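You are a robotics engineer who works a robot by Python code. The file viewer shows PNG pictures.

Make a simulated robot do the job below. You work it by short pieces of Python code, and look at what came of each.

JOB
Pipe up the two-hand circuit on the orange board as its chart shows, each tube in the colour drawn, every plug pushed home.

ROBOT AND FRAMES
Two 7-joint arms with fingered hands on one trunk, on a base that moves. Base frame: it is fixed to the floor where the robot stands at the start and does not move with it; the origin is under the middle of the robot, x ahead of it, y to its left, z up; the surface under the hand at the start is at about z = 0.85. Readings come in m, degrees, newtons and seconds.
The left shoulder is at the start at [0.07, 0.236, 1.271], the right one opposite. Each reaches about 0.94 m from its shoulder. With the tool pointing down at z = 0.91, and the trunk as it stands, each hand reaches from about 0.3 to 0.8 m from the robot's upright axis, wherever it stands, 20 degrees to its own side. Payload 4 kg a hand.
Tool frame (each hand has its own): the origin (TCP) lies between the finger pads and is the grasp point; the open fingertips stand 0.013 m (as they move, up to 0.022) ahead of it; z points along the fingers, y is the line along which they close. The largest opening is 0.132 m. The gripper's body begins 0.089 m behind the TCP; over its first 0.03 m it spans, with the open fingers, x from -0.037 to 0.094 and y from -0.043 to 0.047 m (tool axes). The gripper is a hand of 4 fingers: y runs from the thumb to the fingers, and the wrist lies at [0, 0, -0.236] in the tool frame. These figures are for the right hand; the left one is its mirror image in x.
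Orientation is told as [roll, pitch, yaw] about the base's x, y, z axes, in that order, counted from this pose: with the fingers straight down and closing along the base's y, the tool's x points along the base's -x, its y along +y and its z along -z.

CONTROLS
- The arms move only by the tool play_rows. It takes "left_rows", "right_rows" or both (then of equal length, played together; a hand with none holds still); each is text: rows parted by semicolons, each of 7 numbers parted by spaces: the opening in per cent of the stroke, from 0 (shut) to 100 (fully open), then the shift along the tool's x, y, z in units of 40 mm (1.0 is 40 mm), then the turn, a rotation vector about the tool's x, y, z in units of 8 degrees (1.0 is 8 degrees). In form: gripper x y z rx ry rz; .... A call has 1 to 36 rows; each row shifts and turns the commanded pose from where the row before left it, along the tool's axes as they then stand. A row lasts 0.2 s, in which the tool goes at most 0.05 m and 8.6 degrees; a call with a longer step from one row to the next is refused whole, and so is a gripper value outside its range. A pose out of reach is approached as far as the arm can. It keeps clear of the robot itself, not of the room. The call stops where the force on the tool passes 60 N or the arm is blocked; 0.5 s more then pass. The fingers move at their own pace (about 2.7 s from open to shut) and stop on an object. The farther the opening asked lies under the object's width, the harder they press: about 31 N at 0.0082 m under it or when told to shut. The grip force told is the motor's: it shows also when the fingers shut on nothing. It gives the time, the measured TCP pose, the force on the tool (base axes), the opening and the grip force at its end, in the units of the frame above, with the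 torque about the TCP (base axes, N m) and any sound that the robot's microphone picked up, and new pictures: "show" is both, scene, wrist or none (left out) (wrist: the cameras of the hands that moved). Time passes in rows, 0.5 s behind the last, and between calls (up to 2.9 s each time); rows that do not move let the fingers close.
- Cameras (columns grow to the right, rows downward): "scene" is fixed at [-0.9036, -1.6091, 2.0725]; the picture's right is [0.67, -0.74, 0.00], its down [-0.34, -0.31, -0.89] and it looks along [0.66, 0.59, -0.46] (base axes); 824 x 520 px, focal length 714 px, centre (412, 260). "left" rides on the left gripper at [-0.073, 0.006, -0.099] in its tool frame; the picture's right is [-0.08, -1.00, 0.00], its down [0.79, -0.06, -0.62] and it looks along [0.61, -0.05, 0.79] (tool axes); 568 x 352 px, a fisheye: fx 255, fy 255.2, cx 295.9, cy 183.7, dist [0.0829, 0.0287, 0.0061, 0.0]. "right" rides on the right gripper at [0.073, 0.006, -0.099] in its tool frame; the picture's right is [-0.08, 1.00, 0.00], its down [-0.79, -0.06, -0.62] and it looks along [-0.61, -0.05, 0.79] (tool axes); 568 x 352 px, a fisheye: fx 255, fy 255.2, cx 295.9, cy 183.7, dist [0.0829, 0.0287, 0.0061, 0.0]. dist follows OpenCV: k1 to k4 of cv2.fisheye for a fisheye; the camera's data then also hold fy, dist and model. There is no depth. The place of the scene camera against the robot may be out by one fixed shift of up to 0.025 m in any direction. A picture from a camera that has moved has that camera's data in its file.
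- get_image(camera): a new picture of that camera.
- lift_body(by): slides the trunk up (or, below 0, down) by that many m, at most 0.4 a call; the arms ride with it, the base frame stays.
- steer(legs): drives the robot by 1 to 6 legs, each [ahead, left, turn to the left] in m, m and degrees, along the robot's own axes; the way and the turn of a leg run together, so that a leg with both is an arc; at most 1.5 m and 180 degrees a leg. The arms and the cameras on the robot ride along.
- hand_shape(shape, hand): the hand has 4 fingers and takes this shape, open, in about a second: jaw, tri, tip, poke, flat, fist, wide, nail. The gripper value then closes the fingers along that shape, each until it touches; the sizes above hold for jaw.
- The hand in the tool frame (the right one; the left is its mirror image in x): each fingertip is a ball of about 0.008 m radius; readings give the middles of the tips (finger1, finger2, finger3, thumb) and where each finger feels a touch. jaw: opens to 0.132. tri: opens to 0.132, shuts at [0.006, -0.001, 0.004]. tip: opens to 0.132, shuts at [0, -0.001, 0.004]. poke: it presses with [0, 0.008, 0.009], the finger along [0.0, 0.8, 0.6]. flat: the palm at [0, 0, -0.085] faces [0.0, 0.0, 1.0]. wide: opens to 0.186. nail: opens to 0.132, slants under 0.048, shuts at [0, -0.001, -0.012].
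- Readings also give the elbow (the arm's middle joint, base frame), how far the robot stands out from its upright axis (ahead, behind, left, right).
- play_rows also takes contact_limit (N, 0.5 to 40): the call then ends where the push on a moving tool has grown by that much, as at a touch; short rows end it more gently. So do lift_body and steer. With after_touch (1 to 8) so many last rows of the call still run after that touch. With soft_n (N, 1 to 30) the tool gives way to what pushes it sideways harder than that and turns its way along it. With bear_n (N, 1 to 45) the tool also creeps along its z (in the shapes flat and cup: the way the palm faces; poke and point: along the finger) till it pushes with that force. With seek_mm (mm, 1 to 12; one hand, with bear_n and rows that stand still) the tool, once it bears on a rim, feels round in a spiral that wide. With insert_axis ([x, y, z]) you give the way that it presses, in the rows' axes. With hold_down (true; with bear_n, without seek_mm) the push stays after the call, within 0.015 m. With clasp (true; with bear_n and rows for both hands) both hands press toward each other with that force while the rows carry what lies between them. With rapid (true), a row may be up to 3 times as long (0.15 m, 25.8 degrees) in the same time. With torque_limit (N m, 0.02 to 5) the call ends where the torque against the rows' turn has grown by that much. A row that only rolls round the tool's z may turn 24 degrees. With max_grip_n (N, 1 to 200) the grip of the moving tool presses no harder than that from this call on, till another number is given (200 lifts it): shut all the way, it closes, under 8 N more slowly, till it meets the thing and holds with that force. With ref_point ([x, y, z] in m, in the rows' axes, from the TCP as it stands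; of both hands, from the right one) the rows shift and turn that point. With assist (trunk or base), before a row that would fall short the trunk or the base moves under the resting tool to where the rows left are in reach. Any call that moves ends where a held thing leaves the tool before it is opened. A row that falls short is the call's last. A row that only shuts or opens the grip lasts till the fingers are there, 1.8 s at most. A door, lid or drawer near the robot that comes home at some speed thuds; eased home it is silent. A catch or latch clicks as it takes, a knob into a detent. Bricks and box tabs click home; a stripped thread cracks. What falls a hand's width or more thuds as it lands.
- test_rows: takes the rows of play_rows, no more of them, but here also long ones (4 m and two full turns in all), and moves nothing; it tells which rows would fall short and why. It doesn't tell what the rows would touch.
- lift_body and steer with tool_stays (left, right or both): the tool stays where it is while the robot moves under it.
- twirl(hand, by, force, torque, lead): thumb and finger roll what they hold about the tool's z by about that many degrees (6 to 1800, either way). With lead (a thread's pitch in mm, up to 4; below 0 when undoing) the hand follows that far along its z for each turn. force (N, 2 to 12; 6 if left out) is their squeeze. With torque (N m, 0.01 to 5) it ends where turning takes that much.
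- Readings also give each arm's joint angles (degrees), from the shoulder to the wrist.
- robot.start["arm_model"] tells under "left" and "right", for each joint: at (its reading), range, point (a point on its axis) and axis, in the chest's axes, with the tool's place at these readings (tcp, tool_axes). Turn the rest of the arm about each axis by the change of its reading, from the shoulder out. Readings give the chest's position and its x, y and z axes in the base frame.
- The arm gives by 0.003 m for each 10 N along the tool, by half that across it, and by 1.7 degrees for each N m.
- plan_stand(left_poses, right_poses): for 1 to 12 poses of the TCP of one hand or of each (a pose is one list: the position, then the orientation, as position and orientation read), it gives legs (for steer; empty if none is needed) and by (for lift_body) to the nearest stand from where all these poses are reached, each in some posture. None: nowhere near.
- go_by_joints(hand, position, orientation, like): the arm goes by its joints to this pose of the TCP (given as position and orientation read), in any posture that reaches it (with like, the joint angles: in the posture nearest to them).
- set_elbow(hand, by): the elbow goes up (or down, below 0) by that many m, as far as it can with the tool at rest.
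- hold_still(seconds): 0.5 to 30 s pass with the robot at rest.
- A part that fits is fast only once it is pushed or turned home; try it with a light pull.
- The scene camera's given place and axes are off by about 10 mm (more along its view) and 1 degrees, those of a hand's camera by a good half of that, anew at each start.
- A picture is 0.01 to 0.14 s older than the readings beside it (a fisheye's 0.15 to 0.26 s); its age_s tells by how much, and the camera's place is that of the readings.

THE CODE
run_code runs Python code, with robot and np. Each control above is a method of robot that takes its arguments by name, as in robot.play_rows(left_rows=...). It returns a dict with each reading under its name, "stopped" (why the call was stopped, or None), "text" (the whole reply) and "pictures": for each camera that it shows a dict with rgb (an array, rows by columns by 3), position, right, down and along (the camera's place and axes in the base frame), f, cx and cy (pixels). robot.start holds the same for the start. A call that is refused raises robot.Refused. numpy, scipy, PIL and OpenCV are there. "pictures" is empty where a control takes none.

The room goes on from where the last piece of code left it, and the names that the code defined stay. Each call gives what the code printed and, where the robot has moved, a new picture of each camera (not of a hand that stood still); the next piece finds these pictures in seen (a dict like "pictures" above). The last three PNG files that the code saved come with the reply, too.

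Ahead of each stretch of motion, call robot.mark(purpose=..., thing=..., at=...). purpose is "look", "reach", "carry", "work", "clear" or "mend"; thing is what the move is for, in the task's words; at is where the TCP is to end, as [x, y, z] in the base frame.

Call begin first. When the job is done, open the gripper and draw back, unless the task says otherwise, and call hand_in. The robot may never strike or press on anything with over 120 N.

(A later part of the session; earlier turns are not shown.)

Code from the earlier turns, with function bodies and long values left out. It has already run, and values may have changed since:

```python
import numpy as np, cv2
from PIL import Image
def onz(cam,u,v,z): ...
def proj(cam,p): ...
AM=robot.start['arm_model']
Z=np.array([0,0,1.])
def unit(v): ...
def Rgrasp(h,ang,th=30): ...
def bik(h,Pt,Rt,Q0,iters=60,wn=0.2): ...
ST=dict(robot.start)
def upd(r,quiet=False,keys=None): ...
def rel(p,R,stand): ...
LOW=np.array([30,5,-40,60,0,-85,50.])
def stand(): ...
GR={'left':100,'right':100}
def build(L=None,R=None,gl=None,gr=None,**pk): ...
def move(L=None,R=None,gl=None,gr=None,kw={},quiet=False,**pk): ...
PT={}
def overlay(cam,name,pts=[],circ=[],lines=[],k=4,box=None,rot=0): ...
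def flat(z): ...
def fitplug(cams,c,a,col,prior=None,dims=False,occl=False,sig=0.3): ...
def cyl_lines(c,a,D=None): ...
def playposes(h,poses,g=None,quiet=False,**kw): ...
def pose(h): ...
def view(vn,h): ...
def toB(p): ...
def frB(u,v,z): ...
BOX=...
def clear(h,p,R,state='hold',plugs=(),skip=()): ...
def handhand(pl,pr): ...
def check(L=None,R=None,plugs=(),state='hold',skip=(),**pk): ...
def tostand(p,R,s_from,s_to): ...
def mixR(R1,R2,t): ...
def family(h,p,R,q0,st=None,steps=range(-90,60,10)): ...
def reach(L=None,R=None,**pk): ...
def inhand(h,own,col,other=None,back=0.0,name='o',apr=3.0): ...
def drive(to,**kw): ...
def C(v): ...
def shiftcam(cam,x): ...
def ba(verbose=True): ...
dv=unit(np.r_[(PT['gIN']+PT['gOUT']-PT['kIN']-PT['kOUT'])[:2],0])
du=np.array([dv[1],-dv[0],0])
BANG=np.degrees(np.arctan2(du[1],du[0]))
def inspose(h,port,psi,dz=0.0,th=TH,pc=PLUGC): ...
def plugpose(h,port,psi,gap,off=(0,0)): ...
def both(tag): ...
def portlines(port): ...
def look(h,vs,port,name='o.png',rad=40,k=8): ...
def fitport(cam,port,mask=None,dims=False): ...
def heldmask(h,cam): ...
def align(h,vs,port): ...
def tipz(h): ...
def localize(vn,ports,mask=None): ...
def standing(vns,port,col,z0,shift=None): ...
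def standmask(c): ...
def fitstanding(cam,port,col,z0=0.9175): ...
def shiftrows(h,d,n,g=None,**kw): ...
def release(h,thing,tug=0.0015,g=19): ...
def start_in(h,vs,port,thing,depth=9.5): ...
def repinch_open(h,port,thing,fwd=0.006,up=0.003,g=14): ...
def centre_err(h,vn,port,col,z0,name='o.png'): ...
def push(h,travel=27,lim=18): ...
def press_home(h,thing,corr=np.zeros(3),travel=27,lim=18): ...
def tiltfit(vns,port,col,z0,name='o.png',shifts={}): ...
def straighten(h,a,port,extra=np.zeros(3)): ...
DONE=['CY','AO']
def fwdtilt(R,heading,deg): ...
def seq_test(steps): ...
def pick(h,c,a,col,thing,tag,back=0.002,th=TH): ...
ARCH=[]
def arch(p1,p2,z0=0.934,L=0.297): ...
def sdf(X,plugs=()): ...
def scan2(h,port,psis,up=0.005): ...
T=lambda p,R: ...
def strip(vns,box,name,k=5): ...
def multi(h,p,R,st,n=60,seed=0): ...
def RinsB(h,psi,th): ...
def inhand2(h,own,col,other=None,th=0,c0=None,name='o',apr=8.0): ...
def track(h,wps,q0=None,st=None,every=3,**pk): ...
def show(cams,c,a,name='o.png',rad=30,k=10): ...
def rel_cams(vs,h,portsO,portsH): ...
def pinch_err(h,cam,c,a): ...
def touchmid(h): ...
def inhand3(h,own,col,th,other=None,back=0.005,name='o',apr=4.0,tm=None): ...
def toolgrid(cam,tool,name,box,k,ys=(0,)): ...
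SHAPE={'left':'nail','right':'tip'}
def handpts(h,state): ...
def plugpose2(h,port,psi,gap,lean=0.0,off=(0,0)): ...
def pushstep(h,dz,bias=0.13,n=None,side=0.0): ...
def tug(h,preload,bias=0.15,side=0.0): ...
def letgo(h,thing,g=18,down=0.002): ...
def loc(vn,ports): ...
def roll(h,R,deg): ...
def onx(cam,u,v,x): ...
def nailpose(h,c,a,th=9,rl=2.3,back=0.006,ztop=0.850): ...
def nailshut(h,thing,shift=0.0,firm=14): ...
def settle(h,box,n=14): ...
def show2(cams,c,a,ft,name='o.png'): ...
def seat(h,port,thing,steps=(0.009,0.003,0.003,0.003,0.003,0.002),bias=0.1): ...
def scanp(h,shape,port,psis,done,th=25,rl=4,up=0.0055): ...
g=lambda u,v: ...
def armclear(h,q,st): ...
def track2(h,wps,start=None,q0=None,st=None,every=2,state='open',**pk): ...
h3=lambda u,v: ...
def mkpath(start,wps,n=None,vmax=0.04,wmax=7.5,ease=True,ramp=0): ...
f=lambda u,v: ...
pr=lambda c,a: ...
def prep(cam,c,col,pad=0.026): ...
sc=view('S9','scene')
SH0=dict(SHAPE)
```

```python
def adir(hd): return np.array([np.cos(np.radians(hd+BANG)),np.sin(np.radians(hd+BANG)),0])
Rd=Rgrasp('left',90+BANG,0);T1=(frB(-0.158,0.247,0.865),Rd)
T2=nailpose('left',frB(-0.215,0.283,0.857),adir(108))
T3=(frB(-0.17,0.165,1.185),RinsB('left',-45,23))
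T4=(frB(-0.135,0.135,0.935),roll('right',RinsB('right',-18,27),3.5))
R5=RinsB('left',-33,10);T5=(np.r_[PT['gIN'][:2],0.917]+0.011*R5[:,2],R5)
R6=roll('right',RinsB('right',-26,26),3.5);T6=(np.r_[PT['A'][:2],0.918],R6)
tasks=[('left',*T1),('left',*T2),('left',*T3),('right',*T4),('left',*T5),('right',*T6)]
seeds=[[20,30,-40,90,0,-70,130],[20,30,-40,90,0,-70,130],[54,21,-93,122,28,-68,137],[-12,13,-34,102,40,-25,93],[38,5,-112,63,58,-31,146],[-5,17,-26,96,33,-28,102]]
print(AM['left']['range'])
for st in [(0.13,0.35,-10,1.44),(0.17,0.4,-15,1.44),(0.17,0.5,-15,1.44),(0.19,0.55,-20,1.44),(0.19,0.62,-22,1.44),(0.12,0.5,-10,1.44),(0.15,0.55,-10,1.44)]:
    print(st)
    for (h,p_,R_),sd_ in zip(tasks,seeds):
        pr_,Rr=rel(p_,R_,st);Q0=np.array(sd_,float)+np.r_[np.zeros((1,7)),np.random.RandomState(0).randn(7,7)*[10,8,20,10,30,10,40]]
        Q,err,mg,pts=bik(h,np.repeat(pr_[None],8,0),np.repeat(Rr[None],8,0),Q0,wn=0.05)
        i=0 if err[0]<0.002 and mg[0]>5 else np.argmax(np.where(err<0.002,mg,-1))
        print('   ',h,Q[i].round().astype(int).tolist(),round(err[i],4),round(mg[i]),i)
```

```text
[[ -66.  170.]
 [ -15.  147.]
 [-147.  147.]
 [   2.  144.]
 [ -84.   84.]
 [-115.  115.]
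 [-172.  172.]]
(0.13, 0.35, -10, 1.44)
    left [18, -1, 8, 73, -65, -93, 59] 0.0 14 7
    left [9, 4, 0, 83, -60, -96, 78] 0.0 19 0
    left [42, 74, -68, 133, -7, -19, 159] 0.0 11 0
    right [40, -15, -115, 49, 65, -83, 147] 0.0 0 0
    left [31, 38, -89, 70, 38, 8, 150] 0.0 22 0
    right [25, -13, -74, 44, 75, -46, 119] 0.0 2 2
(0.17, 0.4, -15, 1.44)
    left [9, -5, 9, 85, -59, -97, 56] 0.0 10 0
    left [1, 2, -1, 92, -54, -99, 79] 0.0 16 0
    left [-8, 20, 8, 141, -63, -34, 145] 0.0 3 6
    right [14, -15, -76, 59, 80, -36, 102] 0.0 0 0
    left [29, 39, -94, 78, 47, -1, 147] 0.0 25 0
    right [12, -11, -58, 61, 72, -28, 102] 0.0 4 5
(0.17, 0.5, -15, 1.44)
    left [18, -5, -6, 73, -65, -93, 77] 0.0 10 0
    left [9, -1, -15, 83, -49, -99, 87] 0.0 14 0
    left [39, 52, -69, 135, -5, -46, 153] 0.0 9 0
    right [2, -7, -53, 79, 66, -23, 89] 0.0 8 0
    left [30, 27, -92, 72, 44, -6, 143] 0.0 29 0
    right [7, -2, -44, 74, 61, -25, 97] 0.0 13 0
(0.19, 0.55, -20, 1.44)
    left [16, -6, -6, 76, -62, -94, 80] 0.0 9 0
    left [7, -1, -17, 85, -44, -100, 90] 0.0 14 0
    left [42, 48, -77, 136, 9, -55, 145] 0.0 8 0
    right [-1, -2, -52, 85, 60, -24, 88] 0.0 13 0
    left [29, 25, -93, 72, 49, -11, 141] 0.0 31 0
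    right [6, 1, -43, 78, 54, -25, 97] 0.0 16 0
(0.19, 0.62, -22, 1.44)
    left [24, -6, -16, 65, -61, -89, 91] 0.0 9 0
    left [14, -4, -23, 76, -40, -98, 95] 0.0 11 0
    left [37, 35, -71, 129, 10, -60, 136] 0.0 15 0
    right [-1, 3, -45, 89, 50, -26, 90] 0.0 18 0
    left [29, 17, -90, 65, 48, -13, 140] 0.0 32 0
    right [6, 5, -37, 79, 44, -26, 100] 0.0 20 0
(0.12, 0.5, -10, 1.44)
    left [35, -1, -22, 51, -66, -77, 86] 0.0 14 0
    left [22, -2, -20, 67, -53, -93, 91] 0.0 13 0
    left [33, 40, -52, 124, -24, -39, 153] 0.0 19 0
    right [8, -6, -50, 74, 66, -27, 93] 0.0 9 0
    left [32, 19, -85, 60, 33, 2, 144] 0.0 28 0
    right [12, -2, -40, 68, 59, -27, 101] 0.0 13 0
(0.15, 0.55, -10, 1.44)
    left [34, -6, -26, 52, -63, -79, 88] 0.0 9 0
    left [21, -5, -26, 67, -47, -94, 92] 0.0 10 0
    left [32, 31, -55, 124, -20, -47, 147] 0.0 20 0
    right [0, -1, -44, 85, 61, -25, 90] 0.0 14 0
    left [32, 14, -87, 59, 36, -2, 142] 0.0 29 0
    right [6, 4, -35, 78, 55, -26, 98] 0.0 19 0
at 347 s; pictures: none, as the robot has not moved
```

```python
S=(0.16,0.52,-16,1.4415);S0=stand()
pw=frB(-0.27,0.06,1.01);Rw=roll('right',RinsB('right',-12,27),3.5)
pt_,Rt_=tostand(pw,Rw,S0,S);print(pt_,toB(pt_))
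p0,R0_=pose('right');fw=unit(np.r_[R0_[:2,2],0])
WR=[(p0-0.035*fw+0.004*Z,R0_),(p0-0.10*fw+0.05*Z,mixR(R0_,Rt_,0.35)),(pt_,Rt_)]
qR=track2('right',WR,every=1)
# sweep in the drive
for k in np.linspace(0,1,9):
    s=tuple(np.array(S0)+k*(np.array(S)-np.array(S0)));o=[]
    for h,(p_,R_),q in (('left',pose('left'),ST['left_joint angles']),('right',(pt_,Rt_),qR)):
        p2,R2=tostand(p_,R_,s,S0);o.append((clear(h,p2,R2,'open',DONE)[0],armclear(h,q,s)))
    print(round(k,2),o)
pl0=tostand(*pose('left'),S,S0);print(pl0[0],toB(pl0[0]))
print('left reach');q=track2('left',[(frB(-0.17,0.30,0.98),mixR(pl0[1],T1[1],0.75)),(T1[0]+0.05*Z,T1[1]),T1],start=pl0,st=S,every=3)
SHAPE['left']='nail'
print('drag');q=track2('left',[T2],start=T1,q0=q,st=S,every=3)
T3=(frB(-0.18,0.165,1.185),RinsB('left',-45,23))
print('lift');q=track2('left',[(frB(-0.205,0.25,0.98),mixR(T2[1],T3[1],0.35)),(frB(-0.19,0.19,1.11),mixR(T2[1],T3[1],0.8)),T3],start=T2,q0=q,st=S,every=3)
print('to gIN');q=track2('left',[(T5[0]+0.1*Z,mixR(T3[1],T5[1],0.8)),T5],start=T3,q0=q,st=S,every=3)
SHAPE.update(SH0);SHAPE['right']='tip'
print('right');q=track2('right',[T4],start=(pw,Rw),q0=qR,st=S,every=3);q=track2('right',[(T6[0]+0.03*Z,T6[1]),T6],start=T4,q0=q,st=S,every=3);SHAPE.update(SH0)
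```

```text
[ 0.5764 -0.2161  1.01  ] [-0.1606 -0.4374  1.01  ]
   0 [33, 5, -107, 59, 58, -26, 143] 0.0 (56, 'table') (15.3, 'PkIN', 'mid')
   1 [30, 8, -106, 70, 64, -30, 134] 0.0 (75, 'table') (44.4, 'K', 'mid')
   2 [27, 10, -104, 81, 72, -35, 121] 0.0 (116, 'table') (75.5, 'rcyl', 'sp-1')
   3 [24, 11, -100, 88, 78, -37, 110] 0.0 (123, 'rods') (75.5, 'rcyl', 'sp-1')
   4 [18, 13, -94, 95, 81, -36, 101] 0.0 (133, 'rods') (84.4, 'rcyl', 'sp-1')
   5 [10, 15, -85, 103, 81, -33, 91] 0.0 (159, 'rods') (99.5, 'rcyl', 'sp-1')
   6 [2, 17, -77, 110, 81, -31, 84] 0.0 (180, 'rods') (98.5, 'glass', 'sp-1')
   7 [-4, 20, -70, 116, 80, -30, 80] 0.0 (190, 'rods') (76.6, 'glass', 'sp-1')
   8 [-8, 21, -65, 119, 77, -30, 78] 0.0 (194, 'rods') (69.6, 'glass', 'sp-1')
0.0 [((76.7, 'blu2', 'th'), (248, 'ring')), ((69.6, 'glass', 'sp-1'), (194, 'rods'))]
0.12 [((80.8, 'blu2', 'th'), (247, 'table')), ((105.9, 'glass', 'sp-1'), (223, 'table'))]
0.25 [((83.0, 'yelarch', 'mid'), (246, 'table')), ((126.9, 'rcyl', 'sp-1'), (226, 'table'))]
0.38 [((74.4, 'yelarch', 'th'), (245, 'table')), ((127.9, 'blu2', 'th'), (229, 'table'))]
0.5 [((79.4, 'yelarch', 'th'), (245, 'table')), ((131.2, 'blu2', 'th'), (233, 'table'))]
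0.62 [((107.0, 'yelarch', 'th'), (244, 'table')), ((140.4, 'blu2', 'th'), (238, 'table'))]
0.75 [((143.9, 'board', 'th'), (244, 'table')), ((141.7, 'table', 'sp-1'), (244, 'table'))]
0.88 [((148.5, 'table', 'th'), (253, 'table')), ((137.6, 'ring', 'sp-1'), (251, 'table'))]
1.0 [((163.2, 'table', 'th'), (275, 'table')), ((136.2, 'ring', 'sp-1'), (258, 'table'))]
[0.7433 0.6492 1.0086] [-0.1323  0.4434  1.0086]
left reach
   0 [-19, 41, -10, 121, -10, -40, 132] 0.0 (278, 'table') (159.9, 'table', 'th')
   3 [-7, 43, -12, 122, -41, -47, 142] 0.0 (298, 'table') (142.3, 'table', 'th')
   6 [14, 38, -23, 116, -76, -49, 155] 0.0 (306, 'table') (129.8, 'table', 'th')
   9 [46, 37, -58, 103, -82, -37, 163] 0.0 (254, 'yelarch') (115.4, 'table', 'th')
   12 [60, 19, -79, 75, -81, -27, 148] 0.0 (142, 'yelarch') (35.8, 'gIN', 'sp+1')
   14 [57, 16, -84, 65, -73, -27, 140] 0.0 (104, 'yelarch') (-5.5, 'board', 'mid')
drag
   0 [56, 16, -84, 67, -74, -28, 145] 0.0 (108, 'yelarch') (-0.7, 'board', 'sp+1')
   3 [53, 16, -84, 70, -81, -36, 168] 0.0 (129, 'yelarch') (0.1, 'table', 'sp+1')
lift
   0 [53, 19, -82, 77, -82, -36, 171] 0.0 (146, 'yelarch') (19.2, 'table', 'th')
   1 [48, 25, -71, 88, -84, -41, 172] 0.0053 (180, 'yelarch') (55.0, 'table', 'th')
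   2 [43, 29, -62, 97, -84, -44, 172] 0.0116 (213, 'yelarch') (88.9, 'table', 'th')
   3 [37, 31, -53, 105, -84, -46, 172] 0.0122 (244, 'yelarch') (110.1, 'yelarch', 'sp+1')
   4 [32, 31, -45, 111, -84, -48, 172] 0.0079 (270, 'yelarch') (112.4, 'yelarch', 'sp+1')
   6 [24, 32, -36, 121, -74, -51, 168] 0.0 (307, 'yelarch') (124.2, 'yelarch', 'sp+1')
   9 [9, 29, -27, 131, -46, -51, 146] 0.0 (327, 'table') (156.1, 'yelarch', 'sp-1')
   11 [5, 24, -25, 134, -32, -50, 134] 0.0 (326, 'table') (177.2, 'yelarch', 'sp-1')
to gIN
   0 [3, 23, -24, 130, -28, -47, 128] 0.0 (316, 'table') (164.0, 'yelarch', 'sp-1')
   3 [1, 18, -25, 109, -11, -26, 109] 0.0 (236, 'table') (67.2, 'yelarch', 'th')
   6 [0, 12, -27, 87, -2, -4, 101] 0.0 (119, 'table') (26.1, 'yelarch', 'mid')
   8 [2, 9, -29, 73, 1, 8, 100] 0.0 (54, 'table') (11.7, 'gIN', 'mid')
right
   0 [-9, 17, -61, 116, 74, -30, 79] 0.0 (245, 'table') (127.7, 'ring', 'sp-1')
   3 [-2, 2, -55, 93, 66, -27, 86] 0.0 (171, 'table') (87.7, 'board', 'th')
   5 [4, -4, -54, 79, 64, -26, 92] 0.0 (141, 'table') (42.2, 'G', 'th')
   0 [5, -2, -53, 80, 63, -27, 92] 0.0 (144, 'table') (51.1, 'G', 'th')
   3 [10, 2, -47, 79, 61, -31, 96] 0.0 (150, 'table') (23.3, 'blu2', 'mid')
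   5 [10, 1, -47, 72, 59, -28, 102] 0.0 (119, 'table') (11.2, 'A', 'mid')
at 347 s; pictures: none, as the robot has not moved
```

```python
cams=[]
for vn,ports in (('Ls1',['gIN']),('Ls3',['gIN']),('Lq7',['gIN']),('Lq5',['gIN'])):
    cm=C(vn);s=localize(vn,ports);cams.append(dict(cm,position=cm['position']-s))
c0=frB(-0.158,0.25,0.857)
c,a,D,sd=fitplug(cams,c0,adir(90),'blue',prior=flat(0.857),occl=True)
print(toB(c),np.degrees(np.arctan2(a@dv,a@du)),sd)
tiles=[]
for cm in cams:
    u,v=proj(cm,c).round().astype(int);u=int(np.clip(u+10,40,528));v=int(np.clip(v-5,40,312))
    edge=[[frB(-0.132,x,0.8645) for x in np.linspace(0.18,0.251,8)]+[frB(x,0.251,0.8645) for x in np.linspace(-0.132,-0.05,8)]]
    overlay(cm,'tmp.jpg',[],[],cyl_lines(c,a)+edge,box=(u-40,v-40,u+40,v+40),k=6);tiles.append(np.array(Image.open('tmp.jpg')))
Image.fromarray(np.hstack(tiles)).save('o.png')
```

```text
port shifts {'gIN': [-0.5, -4.0]}
port shifts {'gIN': [-0.4, -1.1]}
port shifts {'gIN': [0.1, -2.0]}
port shifts {'gIN': [0.6, -2.6]}
[-0.1553  0.2555  0.8569] 90.2385691171778 [0.0458 0.1357 0.0485 0.1135 0.0625]
at 347 s; pictures: o.png
```

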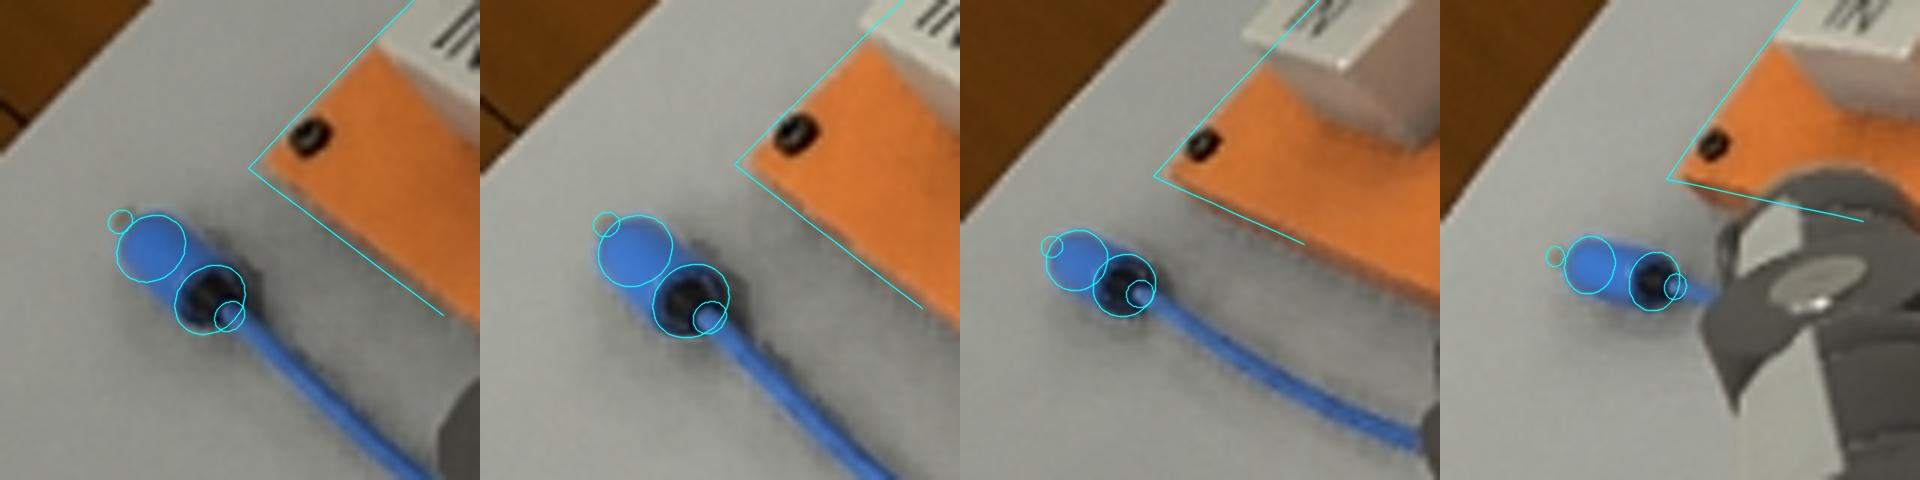

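```python
cP,aP=c.copy(),a.copy()
S=(0.16,0.51,-15,1.4415);S0=stand()
pw=frB(-0.27,0.07,1.02);Rw=roll('right',RinsB('right',-8,27),3.5)
pt_,Rt_=tostand(pw,Rw,S0,S)
p0,R0_=pose('right');fw=unit(np.r_[R0_[:2,2],0])
WR=[(p0-0.035*fw+0.004*Z,R0_),(p0-0.10*fw+0.055*Z,mixR(R0_,Rt_,0.35)),(pt_,Rt_)]
print(reach(R=WR))
robot.mark(purpose='clear',thing='blue plug at black IN',at=pt_.tolist())
r=move(R=WR)
print(r['text'])
```

```text
every row is in reach
t 349.7 stopped None
  right [0.5691, -0.2062, 1.02] [7.6, 62.9, -169.0] F [0.8, -0.4, 0.2] T [-0.01, -0.03, 0.0] w 0.0243 g 0.1 q [-6, 23, -70, 122, 80, -31, 77]
   {"right joints allow a turn about the tool's z of": [100.0, -250.0]}
   err right [-0.5 -1.5  0. ] mm 0.3 deg
t: 349.7
left_position: [0.625, 0.1882, 1.0084]
left_orientation: [-0.1, -55.1, -0.7]
left_force: [0.4, 0.5, -0.4]
left_wrist_torque: [0.0, -0.03, 0.01]
left_width: 0.0216
left_finger_force: 0.0
left_shape: tip
left_fingertips: [[-0.0238, 0.1028, -0.0117], [-0.0002, 0.0195, 0.0054], [0.0227, 0.1026, -0.0122], [0.0007, -0.0213, 0.0049]]
left_joint angles: [-20.7, 40.5, -10.0, 121.1, -4.5, -38.1, 130.6]
left_elbow: [0.0891, 0.3077, 1.1806]
right_position: [0.5691, -0.2062, 1.02]
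right_orientation: [7.6, 62.9, -169.0]
right_force: [0.8, -0.4, 0.2]
right_wrist_torque: [-0.01, -0.03, 0.0]
right_width: 0.0243
right_finger_force: 0.1
right_shape: nail
right_fingertips: [[0.0229, 0.1029, -0.012], [0.0001, 0.0196, -0.0099], [-0.0232, 0.103, -0.0123], [0.0, -0.022, -0.0121]]
right_joint angles: [-5.6, 23.3, -69.7, 122.4, 79.5, -31.3, 77.2]
right_elbow: [0.2165, -0.486, 1.1138]
right joints allow a turn about the tool's z of: [100.0, -250.0]
trunk travel left (down, up): [-0.921, 0.019]
robot x, y, heading: [0.1325, -0.15, 6.0]
stands out: [0.552, 0.288, 0.54, 0.416]
chest position: [0.1363, -0.1466, 1.4425]
chest axes: [[0.9948, 0.1022, -0.0012], [-0.1022, 0.9948, -0.0007], [0.0011, 0.0008, 1.0]]
at 350 s; pictures: scene, right
```

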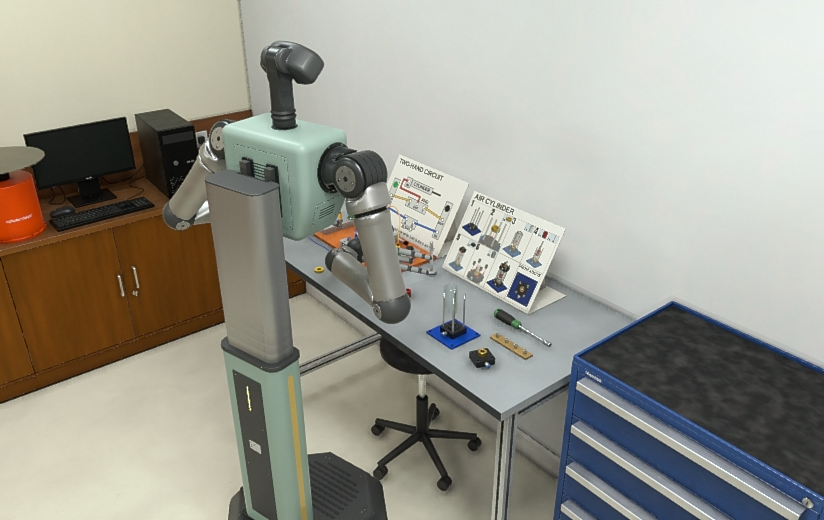

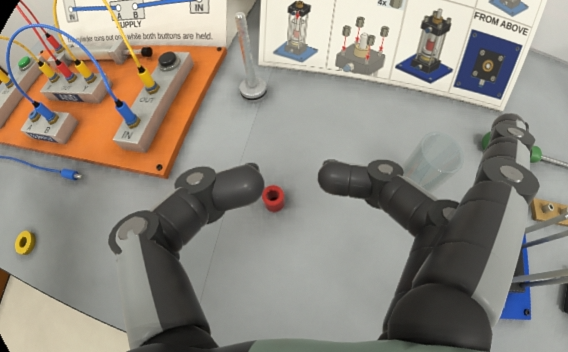

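```python
robot.mark(purpose='reach',thing='last blue tube',at=frB(-0.155,0.256,0.92).tolist())
r=drive(S[:3])
vs=both('t1')
print(localize('Lt1',['gIN']),localize('Rt1',['A','gIN']))
im=np.hstack([cv2.resize(C(vs[h])['rgb'],None,fx=1.7,fy=1.7) for h in ('left','right')]);Image.fromarray(im).save('w.png')
```

```text
leg [ -0.024   0.66  -21.   ]
t 354.1 stopped None
  left [0.7419, 0.6405, 1.007] [-0.3, -55.2, -21.7] F [0.0, 0.8, -0.7] T [0.02, -0.02, -0.03] w 0.0216 g 0.0 q [-21, 40, -10, 121, -5, -38, 131]
  right [0.5495, 0.2933, 1.0201] [7.8, 62.8, 169.8] F [-0.9, -0.7, -0.5] T [0.02, 0.02, 0.0] w 0.0243 g 0.0 q [-6, 23, -70, 122, 80, -31, 77]
(0.1639, 0.5018, -15.1, 1.4427)
port shifts {'gIN': [-0.9, -4.7]}
port shifts {'A': [0.3, -0.5], 'gIN': [0.6, -1.8]}
[-0.0009 -0.0047  0.    ] [ 0.0004 -0.0012  0.    ]
at 354 s; pictures: scene, right, left, w.png
```

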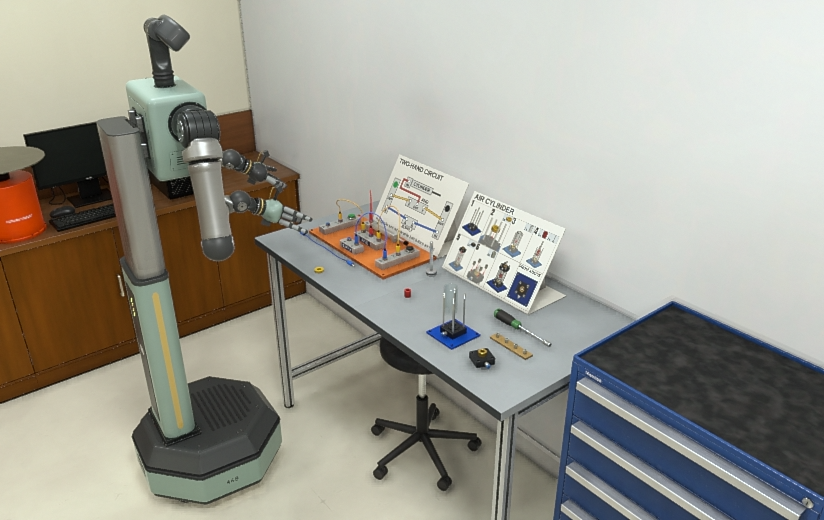

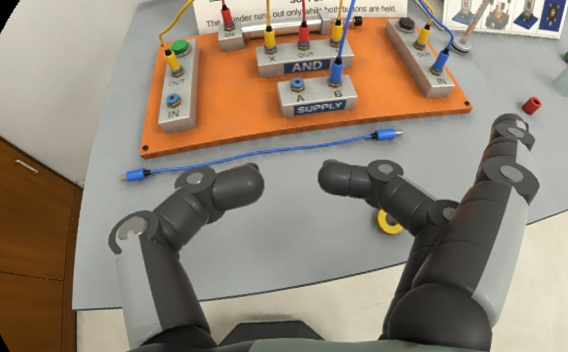

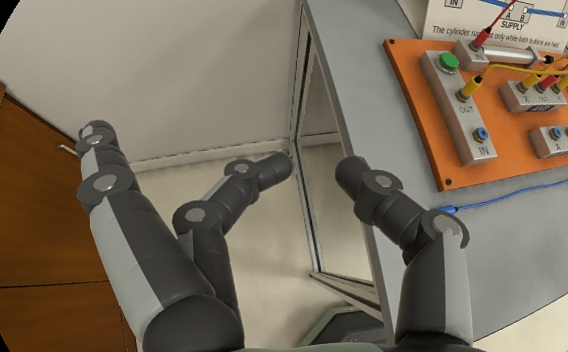

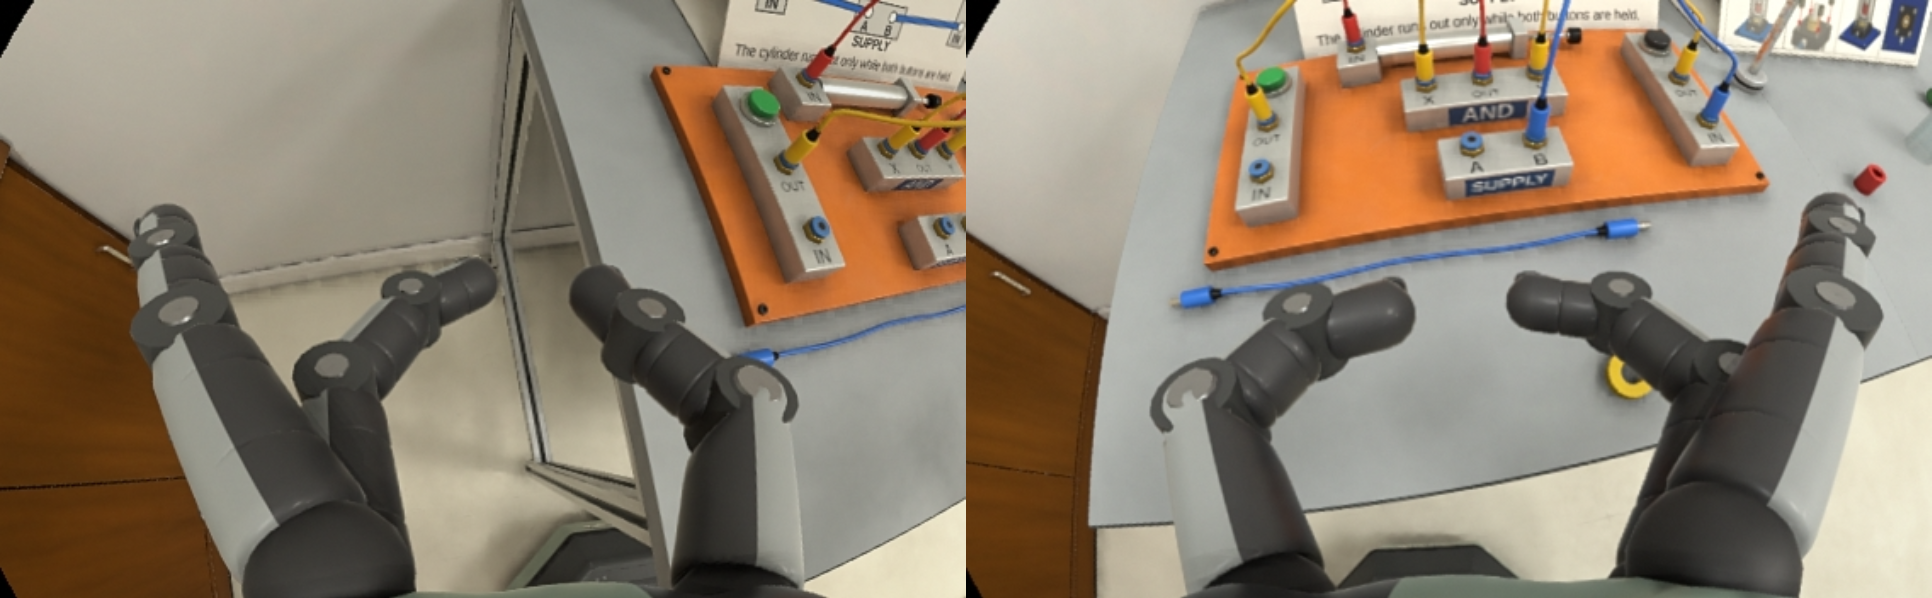

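```python
cr=C('Rt1');s=localize('Rt1',['gIN']);cr=dict(cr,position=cr['position']-s)
cl=C('Lt1');s=localize('Lt1',['gIN']);cl=dict(cl,position=cl['position']-s)
c,a,D,sd=fitplug([cr],cP,aP,'blue',prior=flat(0.857),occl=True);print(toB(c),np.degrees(np.arctan2(a@dv,a@du)),sd)
cP,aP=c,a
tiles=[]
for cm in (cr,cl):
    u,v=proj(cm,frB(-0.14,0.25,0.86)).round().astype(int)
    edge=[[frB(-0.130,x,0.8645) for x in np.linspace(0.18,0.25,8)]+[frB(x,0.25,0.8645) for x in np.linspace(-0.130,-0.05,8)]]
    overlay(cm,'tmp.jpg',[],[],cyl_lines(c,a)+edge,box=(u-40,v-40,u+40,v+40),k=8);tiles.append(np.array(Image.open('tmp.jpg')))
Image.fromarray(np.hstack(tiles)).save('o.png')
BOX['board']=(-0.1305,0.118,-0.251,0.25,0.8645)
SHAPE['left']='nail'
for hd in (108,112,116):
  for back in (0,0.002,0.004):
    o=[]
    for sw in (0,0.035):
        tcp,Rg=nailpose('left',cP-back*aP-sw*du,adir(hd),back=0)
        o.append(clear('left',tcp,Rg,'open',DONE,skip=('table',))[0])
    print(hd,back,o)
SHAPE['left']='tip'
```

```text
port shifts {'gIN': [0.6, -1.8]}
port shifts {'gIN': [-0.9, -4.7]}
[-0.1554  0.2561  0.857 ] 90.1055030921456 [0.1067 0.1474 0.05   0.3012 0.098 ]
108 0 [(3.3, 'board', 'sp+1'), (3.3, 'board', 'sp+1')]
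108 0.002 [(1.5, 'board', 'sp+1'), (1.5, 'board', 'sp+1')]
108 0.004 [(-0.4, 'board', 'sp+1'), (-0.4, 'board', 'sp+1')]
112 0 [(7.1, 'board', 'mid'), (9.1, 'board', 'sp+1')]
112 0.002 [(5.2, 'board', 'mid'), (7.4, 'board', 'sp+1')]
112 0.004 [(3.3, 'board', 'mid'), (5.6, 'board', 'sp+1')]
116 0 [(8.5, 'board', 'mid'), (14.7, 'board', 'sp+1')]
116 0.002 [(6.7, 'board', 'mid'), (13.0, 'board', 'sp+1')]
116 0.004 [(4.9, 'board', 'mid'), (11.3, 'board', 'sp+1')]
at 354 s; pictures: o.png
```

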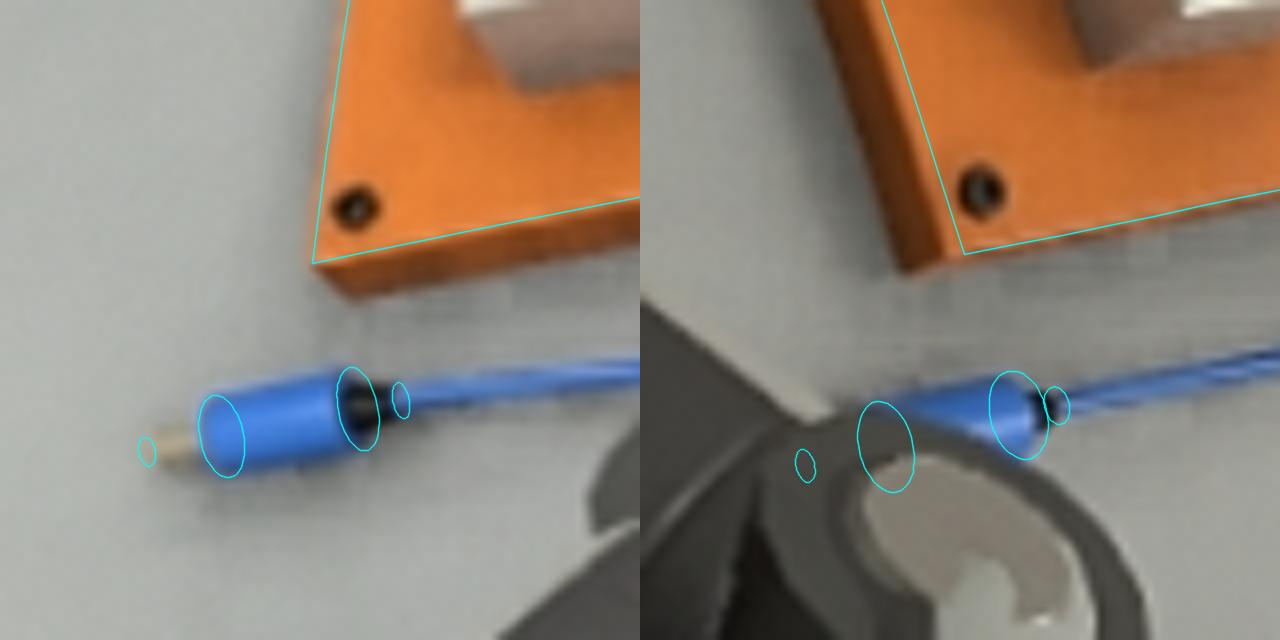

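```python
BOX['board']=(-0.131,0.118,-0.251,0.252,0.8645)
tcp,Rg=nailpose('left',cP-0.0015*aP,adir(114),back=0)
robot.mark(purpose='reach',thing='plug of the last blue tube',at=tcp.tolist())
r=upd(robot.hand_shape(shape='nail',hand='left'),keys=['left']);SHAPE['left']='nail';GR['left']=100
p0,R0_=pose('left')
W=[(frB(-0.165,0.31,0.97),mixR(R0_,Rg,0.7)),(tcp+0.035*Z,Rg)]
print(reach(L=W));q=track2('left',W+[(tcp,Rg)],every=2);print(handhand((tcp,Rg),pose('right')))
rows,G,paths=build(L=W);print(robot.test_rows(**rows)['text'])
```

```text
t 355.0 stopped None
  left [0.7417, 0.6402, 1.0073] [-0.3, -55.2, -21.7] F [0.2, 0.3, -0.5] T [0.02, -0.01, -0.01] w 0.1318 g 0.0 q [-21, 40, -10, 121, -4, -38, 131]
left hand would fall short: row 6, 7, 8, 9, 10 (row 6: joint 5, 7 at its end (1 is at the shoulder); short by 0.003 m and 2.0 degrees; another posture of the arm reaches the last pose; with assist the robot looks for a place from which the rows are in reach)
   0 [-19, 41, -10, 122, -9, -41, 132] 0.0 (272, 'table') (160.0, 'table', 'th')
   2 [-10, 40, -11, 123, -35, -52, 142] 0.0 (290, 'table') (151.2, 'table', 'th')
   4 [5, 31, -12, 118, -73, -61, 160] 0.0 (297, 'table') (142.0, 'table', 'th')
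   5 [15, 33, -22, 114, -84, -59, 172] 0.0044 (297, 'table') (136.2, 'table', 'th')
   6 [22, 34, -32, 108, -84, -56, 172] 0.0244 (275, 'yelarch') (129.6, 'table', 'th')
   7 [31, 34, -43, 102, -84, -51, 172] 0.04 (246, 'yelarch') (122.3, 'table', 'th')
   8 [42, 31, -55, 93, -84, -45, 172] 0.046 (209, 'yelarch') (98.5, 'yelarch', 'cam')
   9 [52, 24, -68, 80, -84, -38, 172] 0.034 (159, 'yelarch') (61.1, 'yelarch', 'cam')
   10 [58, 16, -80, 68, -84, -33, 172] 0.006 (115, 'yelarch') (39.8, 'yelarch', 'cam')
   12 [56, 9, -82, 53, -78, -33, 161] 0.0 (72, 'yelarch') (0.1, 'table', 'sp+1')
(130, 'body', 'th')
left hand would fall short: row 6, 7, 8, 9, 10 (row 6: joint 5, 7 at its end (1 is at the shoulder); short by 0.003 m and 2.0 degrees; another posture of the arm reaches the last pose; with assist the robot looks for a place from which the rows are in reach)
left fingertips at the last pose, as now bent (base frame): [[0.797, 0.471, 0.895], [0.763, 0.489, 0.88], [0.786, 0.515, 0.904], [0.624, 0.451, 0.875]]
at 355 s; pictures: scene, left
```

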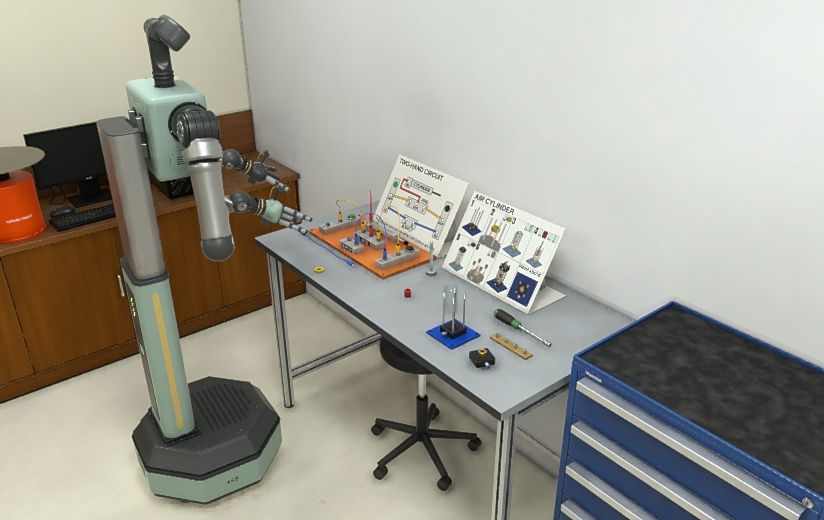

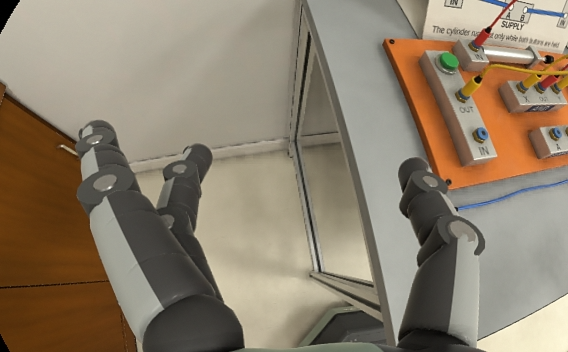

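```python
st=stand();hov=(tcp+0.035*Z,Rg)
def family(h,p,R,st,n=60,seed=0):
    pr_,Rr=rel(p,R,st);rs=np.random.RandomState(seed)
    Q0=np.array([25,10,-35,80,-50,-70,110.])+rs.randn(n,7)*[25,15,40,15,30,25,45]
    Q,err,mg,pts=bik(h,np.repeat(pr_[None],n,0),np.repeat(Rr[None],n,0),Q0,wn=0.0)
    ok=(err<0.001)&(mg>0.5);Q=Q[ok];mg=mg[ok];o=np.argsort(Q[:,2]);last=None
    for i in o:
        if last is None or abs(Q[i,2]-last)>7: print('   ',Q[i].round().astype(int).tolist(),round(mg[i]),armclear(h,Q[i],st));last=Q[i,2]
family('left',*hov,st);print();family('left',tcp-0.035*du,Rg,st)
def trackq(h,wps,start=None,q0=None,st=None,**pk):
    q=np.array(ST[h+'_joint angles'] if q0 is None else q0,float);st=st or stand();path=mkpath(start or pose(h),wps,**pk);mm=99;ee=0
    for p,R in path:
        pr,Rr=rel(p,R,st);Q,err,mg,pts=bik(h,pr[None],Rr[None],q[None],iters=12,wn=0.05);q=Q[0];mm=min(mm,mg[0]);ee=max(ee,err[0])
    return q,mm,ee,len(path)
p0,R0_=pose('left')
for ps,pt2,(u,v,z) in [(-10,75,(-0.16,0.33,0.93)),(-20,85,(-0.15,0.30,0.93)),(-5,85,(-0.15,0.30,0.93)),(-30,50,(-0.14,0.30,0.93)),(-50,45,(-0.15,0.3,0.93)),(-10,60,(-0.14,0.30,0.93)),(0,90,(-0.15,0.28,0.92))]:
    q,mm,ee,n=trackq('left',[(frB(u,v,z),RinsB('left',ps,min(pt2,89))),hov]);print(ps,pt2,q.round().astype(int).tolist(),round(mm),round(ee,4),n)
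```

```text
[63, 11, -92, 62, -80, -23, 171] 1 (92, 'yelarch')
    [60, 11, -85, 60, -83, -29, 168] 1 (92, 'yelarch')
    [18, 0, -29, 77, 11, -100, 47] 15 (92, 'yelarch')
    [18, -2, -20, 77, -18, -100, 68] 13 (92, 'yelarch')
    [19, -4, -13, 73, -43, -101, 87] 11 (92, 'yelarch')
    [25, -7, -6, 64, -74, -103, 113] 8 (92, 'yelarch')

    [53, 12, -81, 63, -81, -36, 168] 3 (97, 'yelarch')
    [14, 1, -33, 78, 18, -97, 43] 16 (97, 'yelarch')
    [13, 0, -26, 79, -10, -97, 65] 15 (97, 'yelarch')
    [15, -1, -18, 75, -40, -97, 88] 14 (97, 'yelarch')
-10 75 [21, -5, -11, 71, -54, -101, 96] 10 0.0 15
-20 85 [21, -5, -10, 71, -54, -101, 96] 4 0.0 15
-5 85 [20, -5, -12, 72, -48, -101, 91] 8 0.0 17
-30 50 [23, -6, -8, 67, -66, -102, 106] 8 0.0 14
-50 45 [58, 11, -81, 60, -84, -32, 167] 0 0.0 14
-10 60 [19, -4, -14, 74, -39, -101, 84] 11 0.0 15
0 90 [19, -4, -14, 74, -42, -101, 86] 9 0.0 18
at 355 s; pictures: none, as the robot has not moved
```

```python
W=[(frB(-0.145,0.31,0.945),RinsB('left',-12,60)),hov]
q=track2('left',W,every=2);msg=reach(L=W);print(msg)
if msg.startswith('every'):
    r=move(L=W,gl=21)
    print([l for l in r['text'].split('\n') if 'lean' in l],ST['left_fingertips'])
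    vs=both('t2')
    cl,cr=rel_cams(vs,'left',['gIN','A'],['gIN','A'])
    c,a,D,sd=fitplug([cl,cr],cP,aP,'blue',prior=lambda c,a:a[2]/0.02,occl=True);print(toB(c),np.degrees(np.arctan2(a@dv,a@du)),sd)
    pt,Rt=cl['tool'];ft=cl['ft']@Rt.T+pt;show2([cl,cr],c,a,ft)
```

```text
0 [-17, 38, -13, 120, -6, -43, 130] 0.0 (260, 'table') (149.3, 'table', 'th')
   2 [-6, 25, -20, 115, -14, -63, 129] 0.0 (245, 'table') (111.9, 'board', 'th')
   4 [-1, 12, -15, 108, -27, -76, 126] 0.0 (234, 'yelarch') (83.0, 'board', 'th')
   6 [3, 5, -12, 101, -36, -82, 117] 0.0 (200, 'yelarch') (63.8, 'board', 'th')
   8 [8, 1, -11, 93, -42, -88, 108] 0.0 (164, 'yelarch') (51.4, 'board', 'th')
   10 [13, -2, -11, 84, -45, -94, 100] 0.0 (130, 'yelarch') (35.2, 'board', 'mid')
   12 [19, -4, -12, 75, -47, -100, 92] 0.0 (98, 'yelarch') (25.4, 'board', 'mid')
   13 [20, -5, -13, 73, -46, -101, 90] 0.0 (92, 'yelarch') (24.3, 'board', 'mid')
every row is in reach
t 358.3 stopped None
  left [0.692, 0.4694, 0.8849] [2.0, 9.2, -75.1] F [-0.2, 0.4, -0.1] T [-0.03, 0.02, 0.03] w 0.0272 g 0.0 q [20, -6, -10, 72, -54, -103, 95]
   {"left joints allow a turn about the tool's z of": [290.0, -180.0]}
   err left [-0.6  0.5  2.2] mm 0.5 deg
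[] [[-0.0231, 0.1012, -0.0112], [0.0008, 0.0214, -0.0109], [0.0231, 0.0992, -0.0092], [0.0003, -0.024, -0.012]]
port shifts {'gIN': [0.6, -0.7], 'A': [0.2, -0.2]}
code47:23: RuntimeWarning: divide by zero encountered in scalar divide
  r=res(x,w);J=np.column_stack([(res(x+0.03*e,w)-r)/0.03 for e in np.eye(len(x))]);dx=-np.linalg.solve(J.T@J+0.01*np.eye(len(x)),J.T@r);x+=dx*min(1,1.5/np.abs(dx).max())
Traceback (most recent call last):
  File "code221", line 7, in <module>
    cl,cr=rel_cams(vs,'left',['gIN','A'],['gIN','A'])
          ~~~~~~~~^^^^^^^^^^^^^^^^^^^^^^^^^^^^^^^^^^^
  File "code120", line 4, in rel_cams
    so=localize(vs[o],portsO);sh_=localize(vs[h],portsH);co_=C(vs[o])
                                  ~~~~~~~~^^^^^^^^^^^^^^
  File "code49", line 4, in localize
    cam=C(vn);xs=np.array([fitport(cam,p_,mask)[1][:2] for p_ in ports]);print('port shifts',dict(zip(ports,xs.round(1).tolist())));return np.r_[np.median(xs,0)/1000,0]
                           ~~~~~~~^^^^^^^^^^^^^
  File "code47", line 7, in fitport
    rgb=cam['rgb'][v0:v1,u0:u1];sc=score(rgb,'blue');yy,xx=np.mgrid[v0:v1,u0:u1];pts=np.c_[xx.ravel(),yy.ravel()].astype(float)
                                                           ~~~~~~~~^^^^^^^^^^^^^
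ValueError: negative dimensions are not allowed
at 358 s; pictures: scene, left
```

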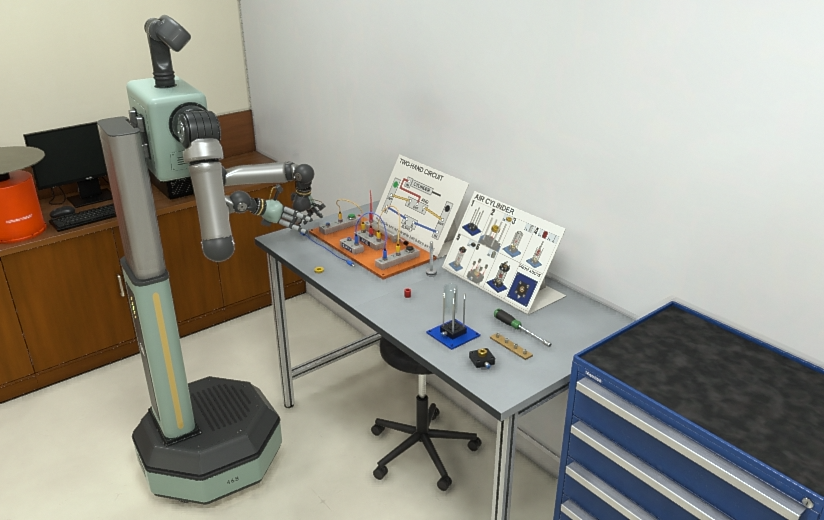

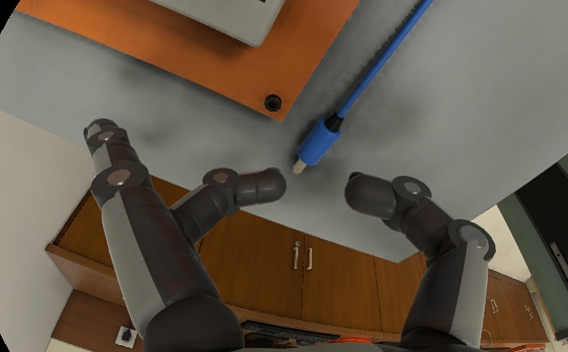

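```python
cl=C('Lt2')
c,a,D,sd=fitplug([cl],cP,aP,'blue',prior=flat(0.857),occl=True);print(toB(c),np.degrees(np.arctan2(a@dv,a@du)),sd)
print('corner',toB(onz(cl,283,121,0.8645)))
pt,Rt=cl['tool'];ft=cl['ft']@Rt.T+pt
tcp2,Rg2=nailpose('left',c-0.0015*a,adir(114),back=0)
ftd=ft+(tcp2-pt)
edge=[[frB(-0.131,x,0.8645) for x in np.linspace(0.18,0.252,8)]+[frB(x,0.252,0.8645) for x in np.linspace(-0.131,-0.03,8)]]
overlay(cl,'o.png',[],[(t,0.008) for t in ftd],cyl_lines(c,a)+edge,box=(60,40,420,220),k=4)
print((tcp2-pt)*1000)
cr=C('Rt2');s=localize('Rt2',['gIN']);cr=dict(cr,position=cr['position']-s)
show2([cl,cr],c,a,ft,name='b.png')
```

```text
[-0.1574  0.2567  0.857 ] 89.60158251756707 [0.0499 0.0644 0.0497 0.1343 0.0715]
corner [-0.1313  0.2493  0.8645]
[ -1.6996   0.8879 -36.5911]
port shifts {'gIN': [0.6, -0.7]}
at 358 s; pictures: o.png, b.png
```

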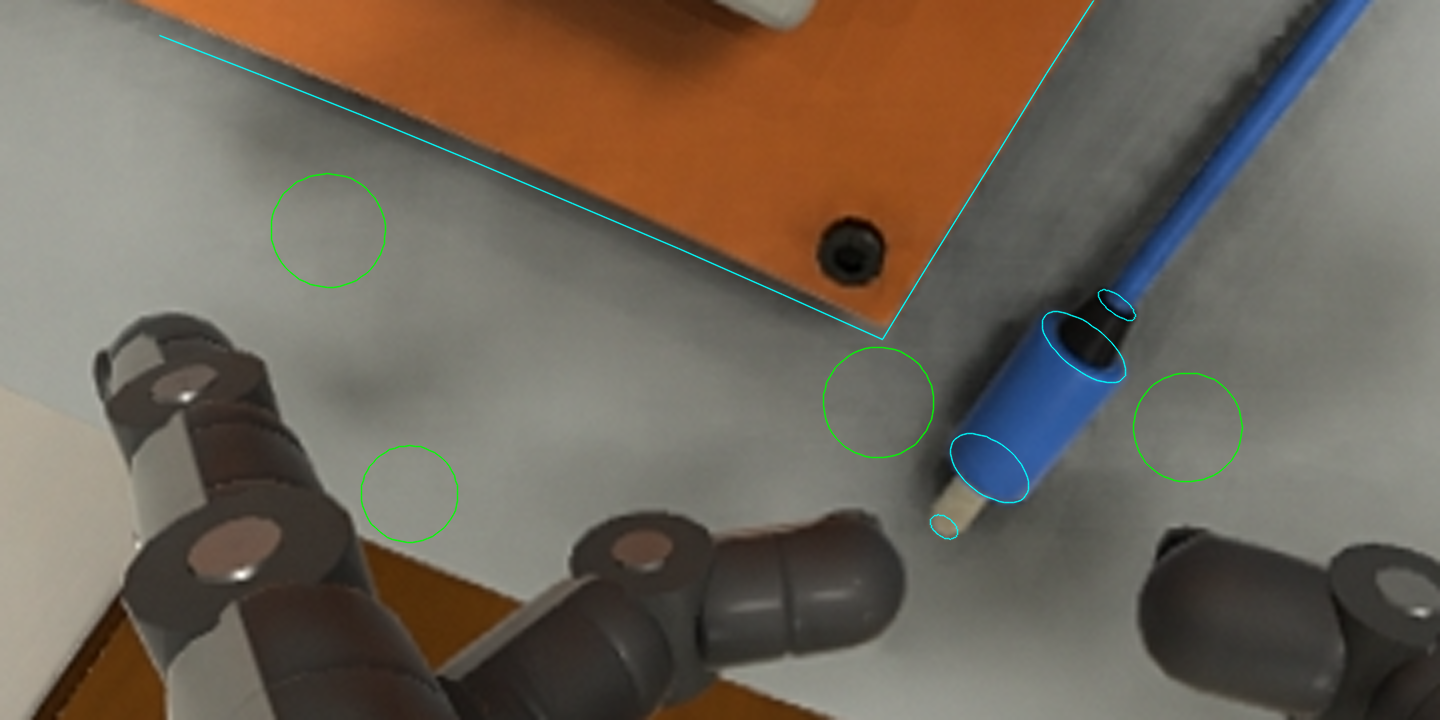

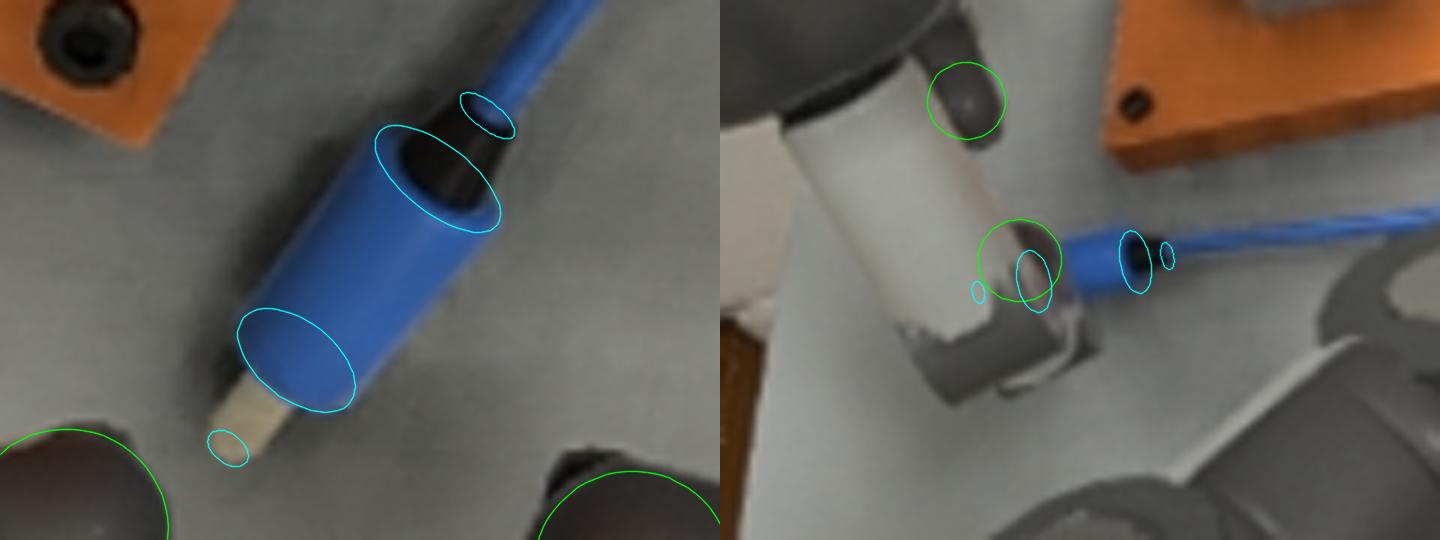

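```python
tcp2,Rg2=nailpose('left',c-0.003*a,adir(114),back=0)
p0,R0_=pose('left');d=tcp2-pt
tg=p0+d
robot.mark(purpose='reach',thing='plug of the last blue tube',at=tg.tolist())
r=playposes('left',[(tg+dz*Z,Rg2) for dz in (0.022,0.012,0.006,0.002,0,-0.002,-0.004)],contact_limit=3.5)
print(r.get('left_touch'),tg)
cP,aP=c,a
view('Lt3','left');cl=C('Lt3')
c,a,D,sd=fitplug([cl],cP,aP,'blue',prior=flat(0.857),occl=True);print(toB(c),np.degrees(np.arctan2(a@dv,a@du)),sd)
```

```text
t 360.7 stopped stopped in row 6 (left hand): the force on the tool changed by as much as was asked; the commanded pose now lies on the row's line, as far along as the tool got
  left [0.6923, 0.4688, 0.8481] [2.6, 9.1, -74.4] F [0.3, -1.5, 0.5] T [-0.01, 0.0, 0.04] w 0.0277 g 0.1 q [22, -2, -17, 66, -53, -94, 100]
   {'left_touch': [None, None, None, [-0.0057, -0.0177, -0.0023]], "left joints allow a turn about the tool's z of": [360.0, -180.0], 'stopped in row 6 (left hand)': "the force on the tool changed by as much as was asked; the commanded pose now lies on the row's line, as far along as the tool got"}
[None, None, None, [-0.0057, -0.0177, -0.0023]] [0.6905 0.4683 0.8477]
[-0.1566  0.2553  0.857 ] 92.69319249606406 [0.0497 0.0721 0.0496 0.0972 0.0638]
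at 361 s; pictures: scene, left
```

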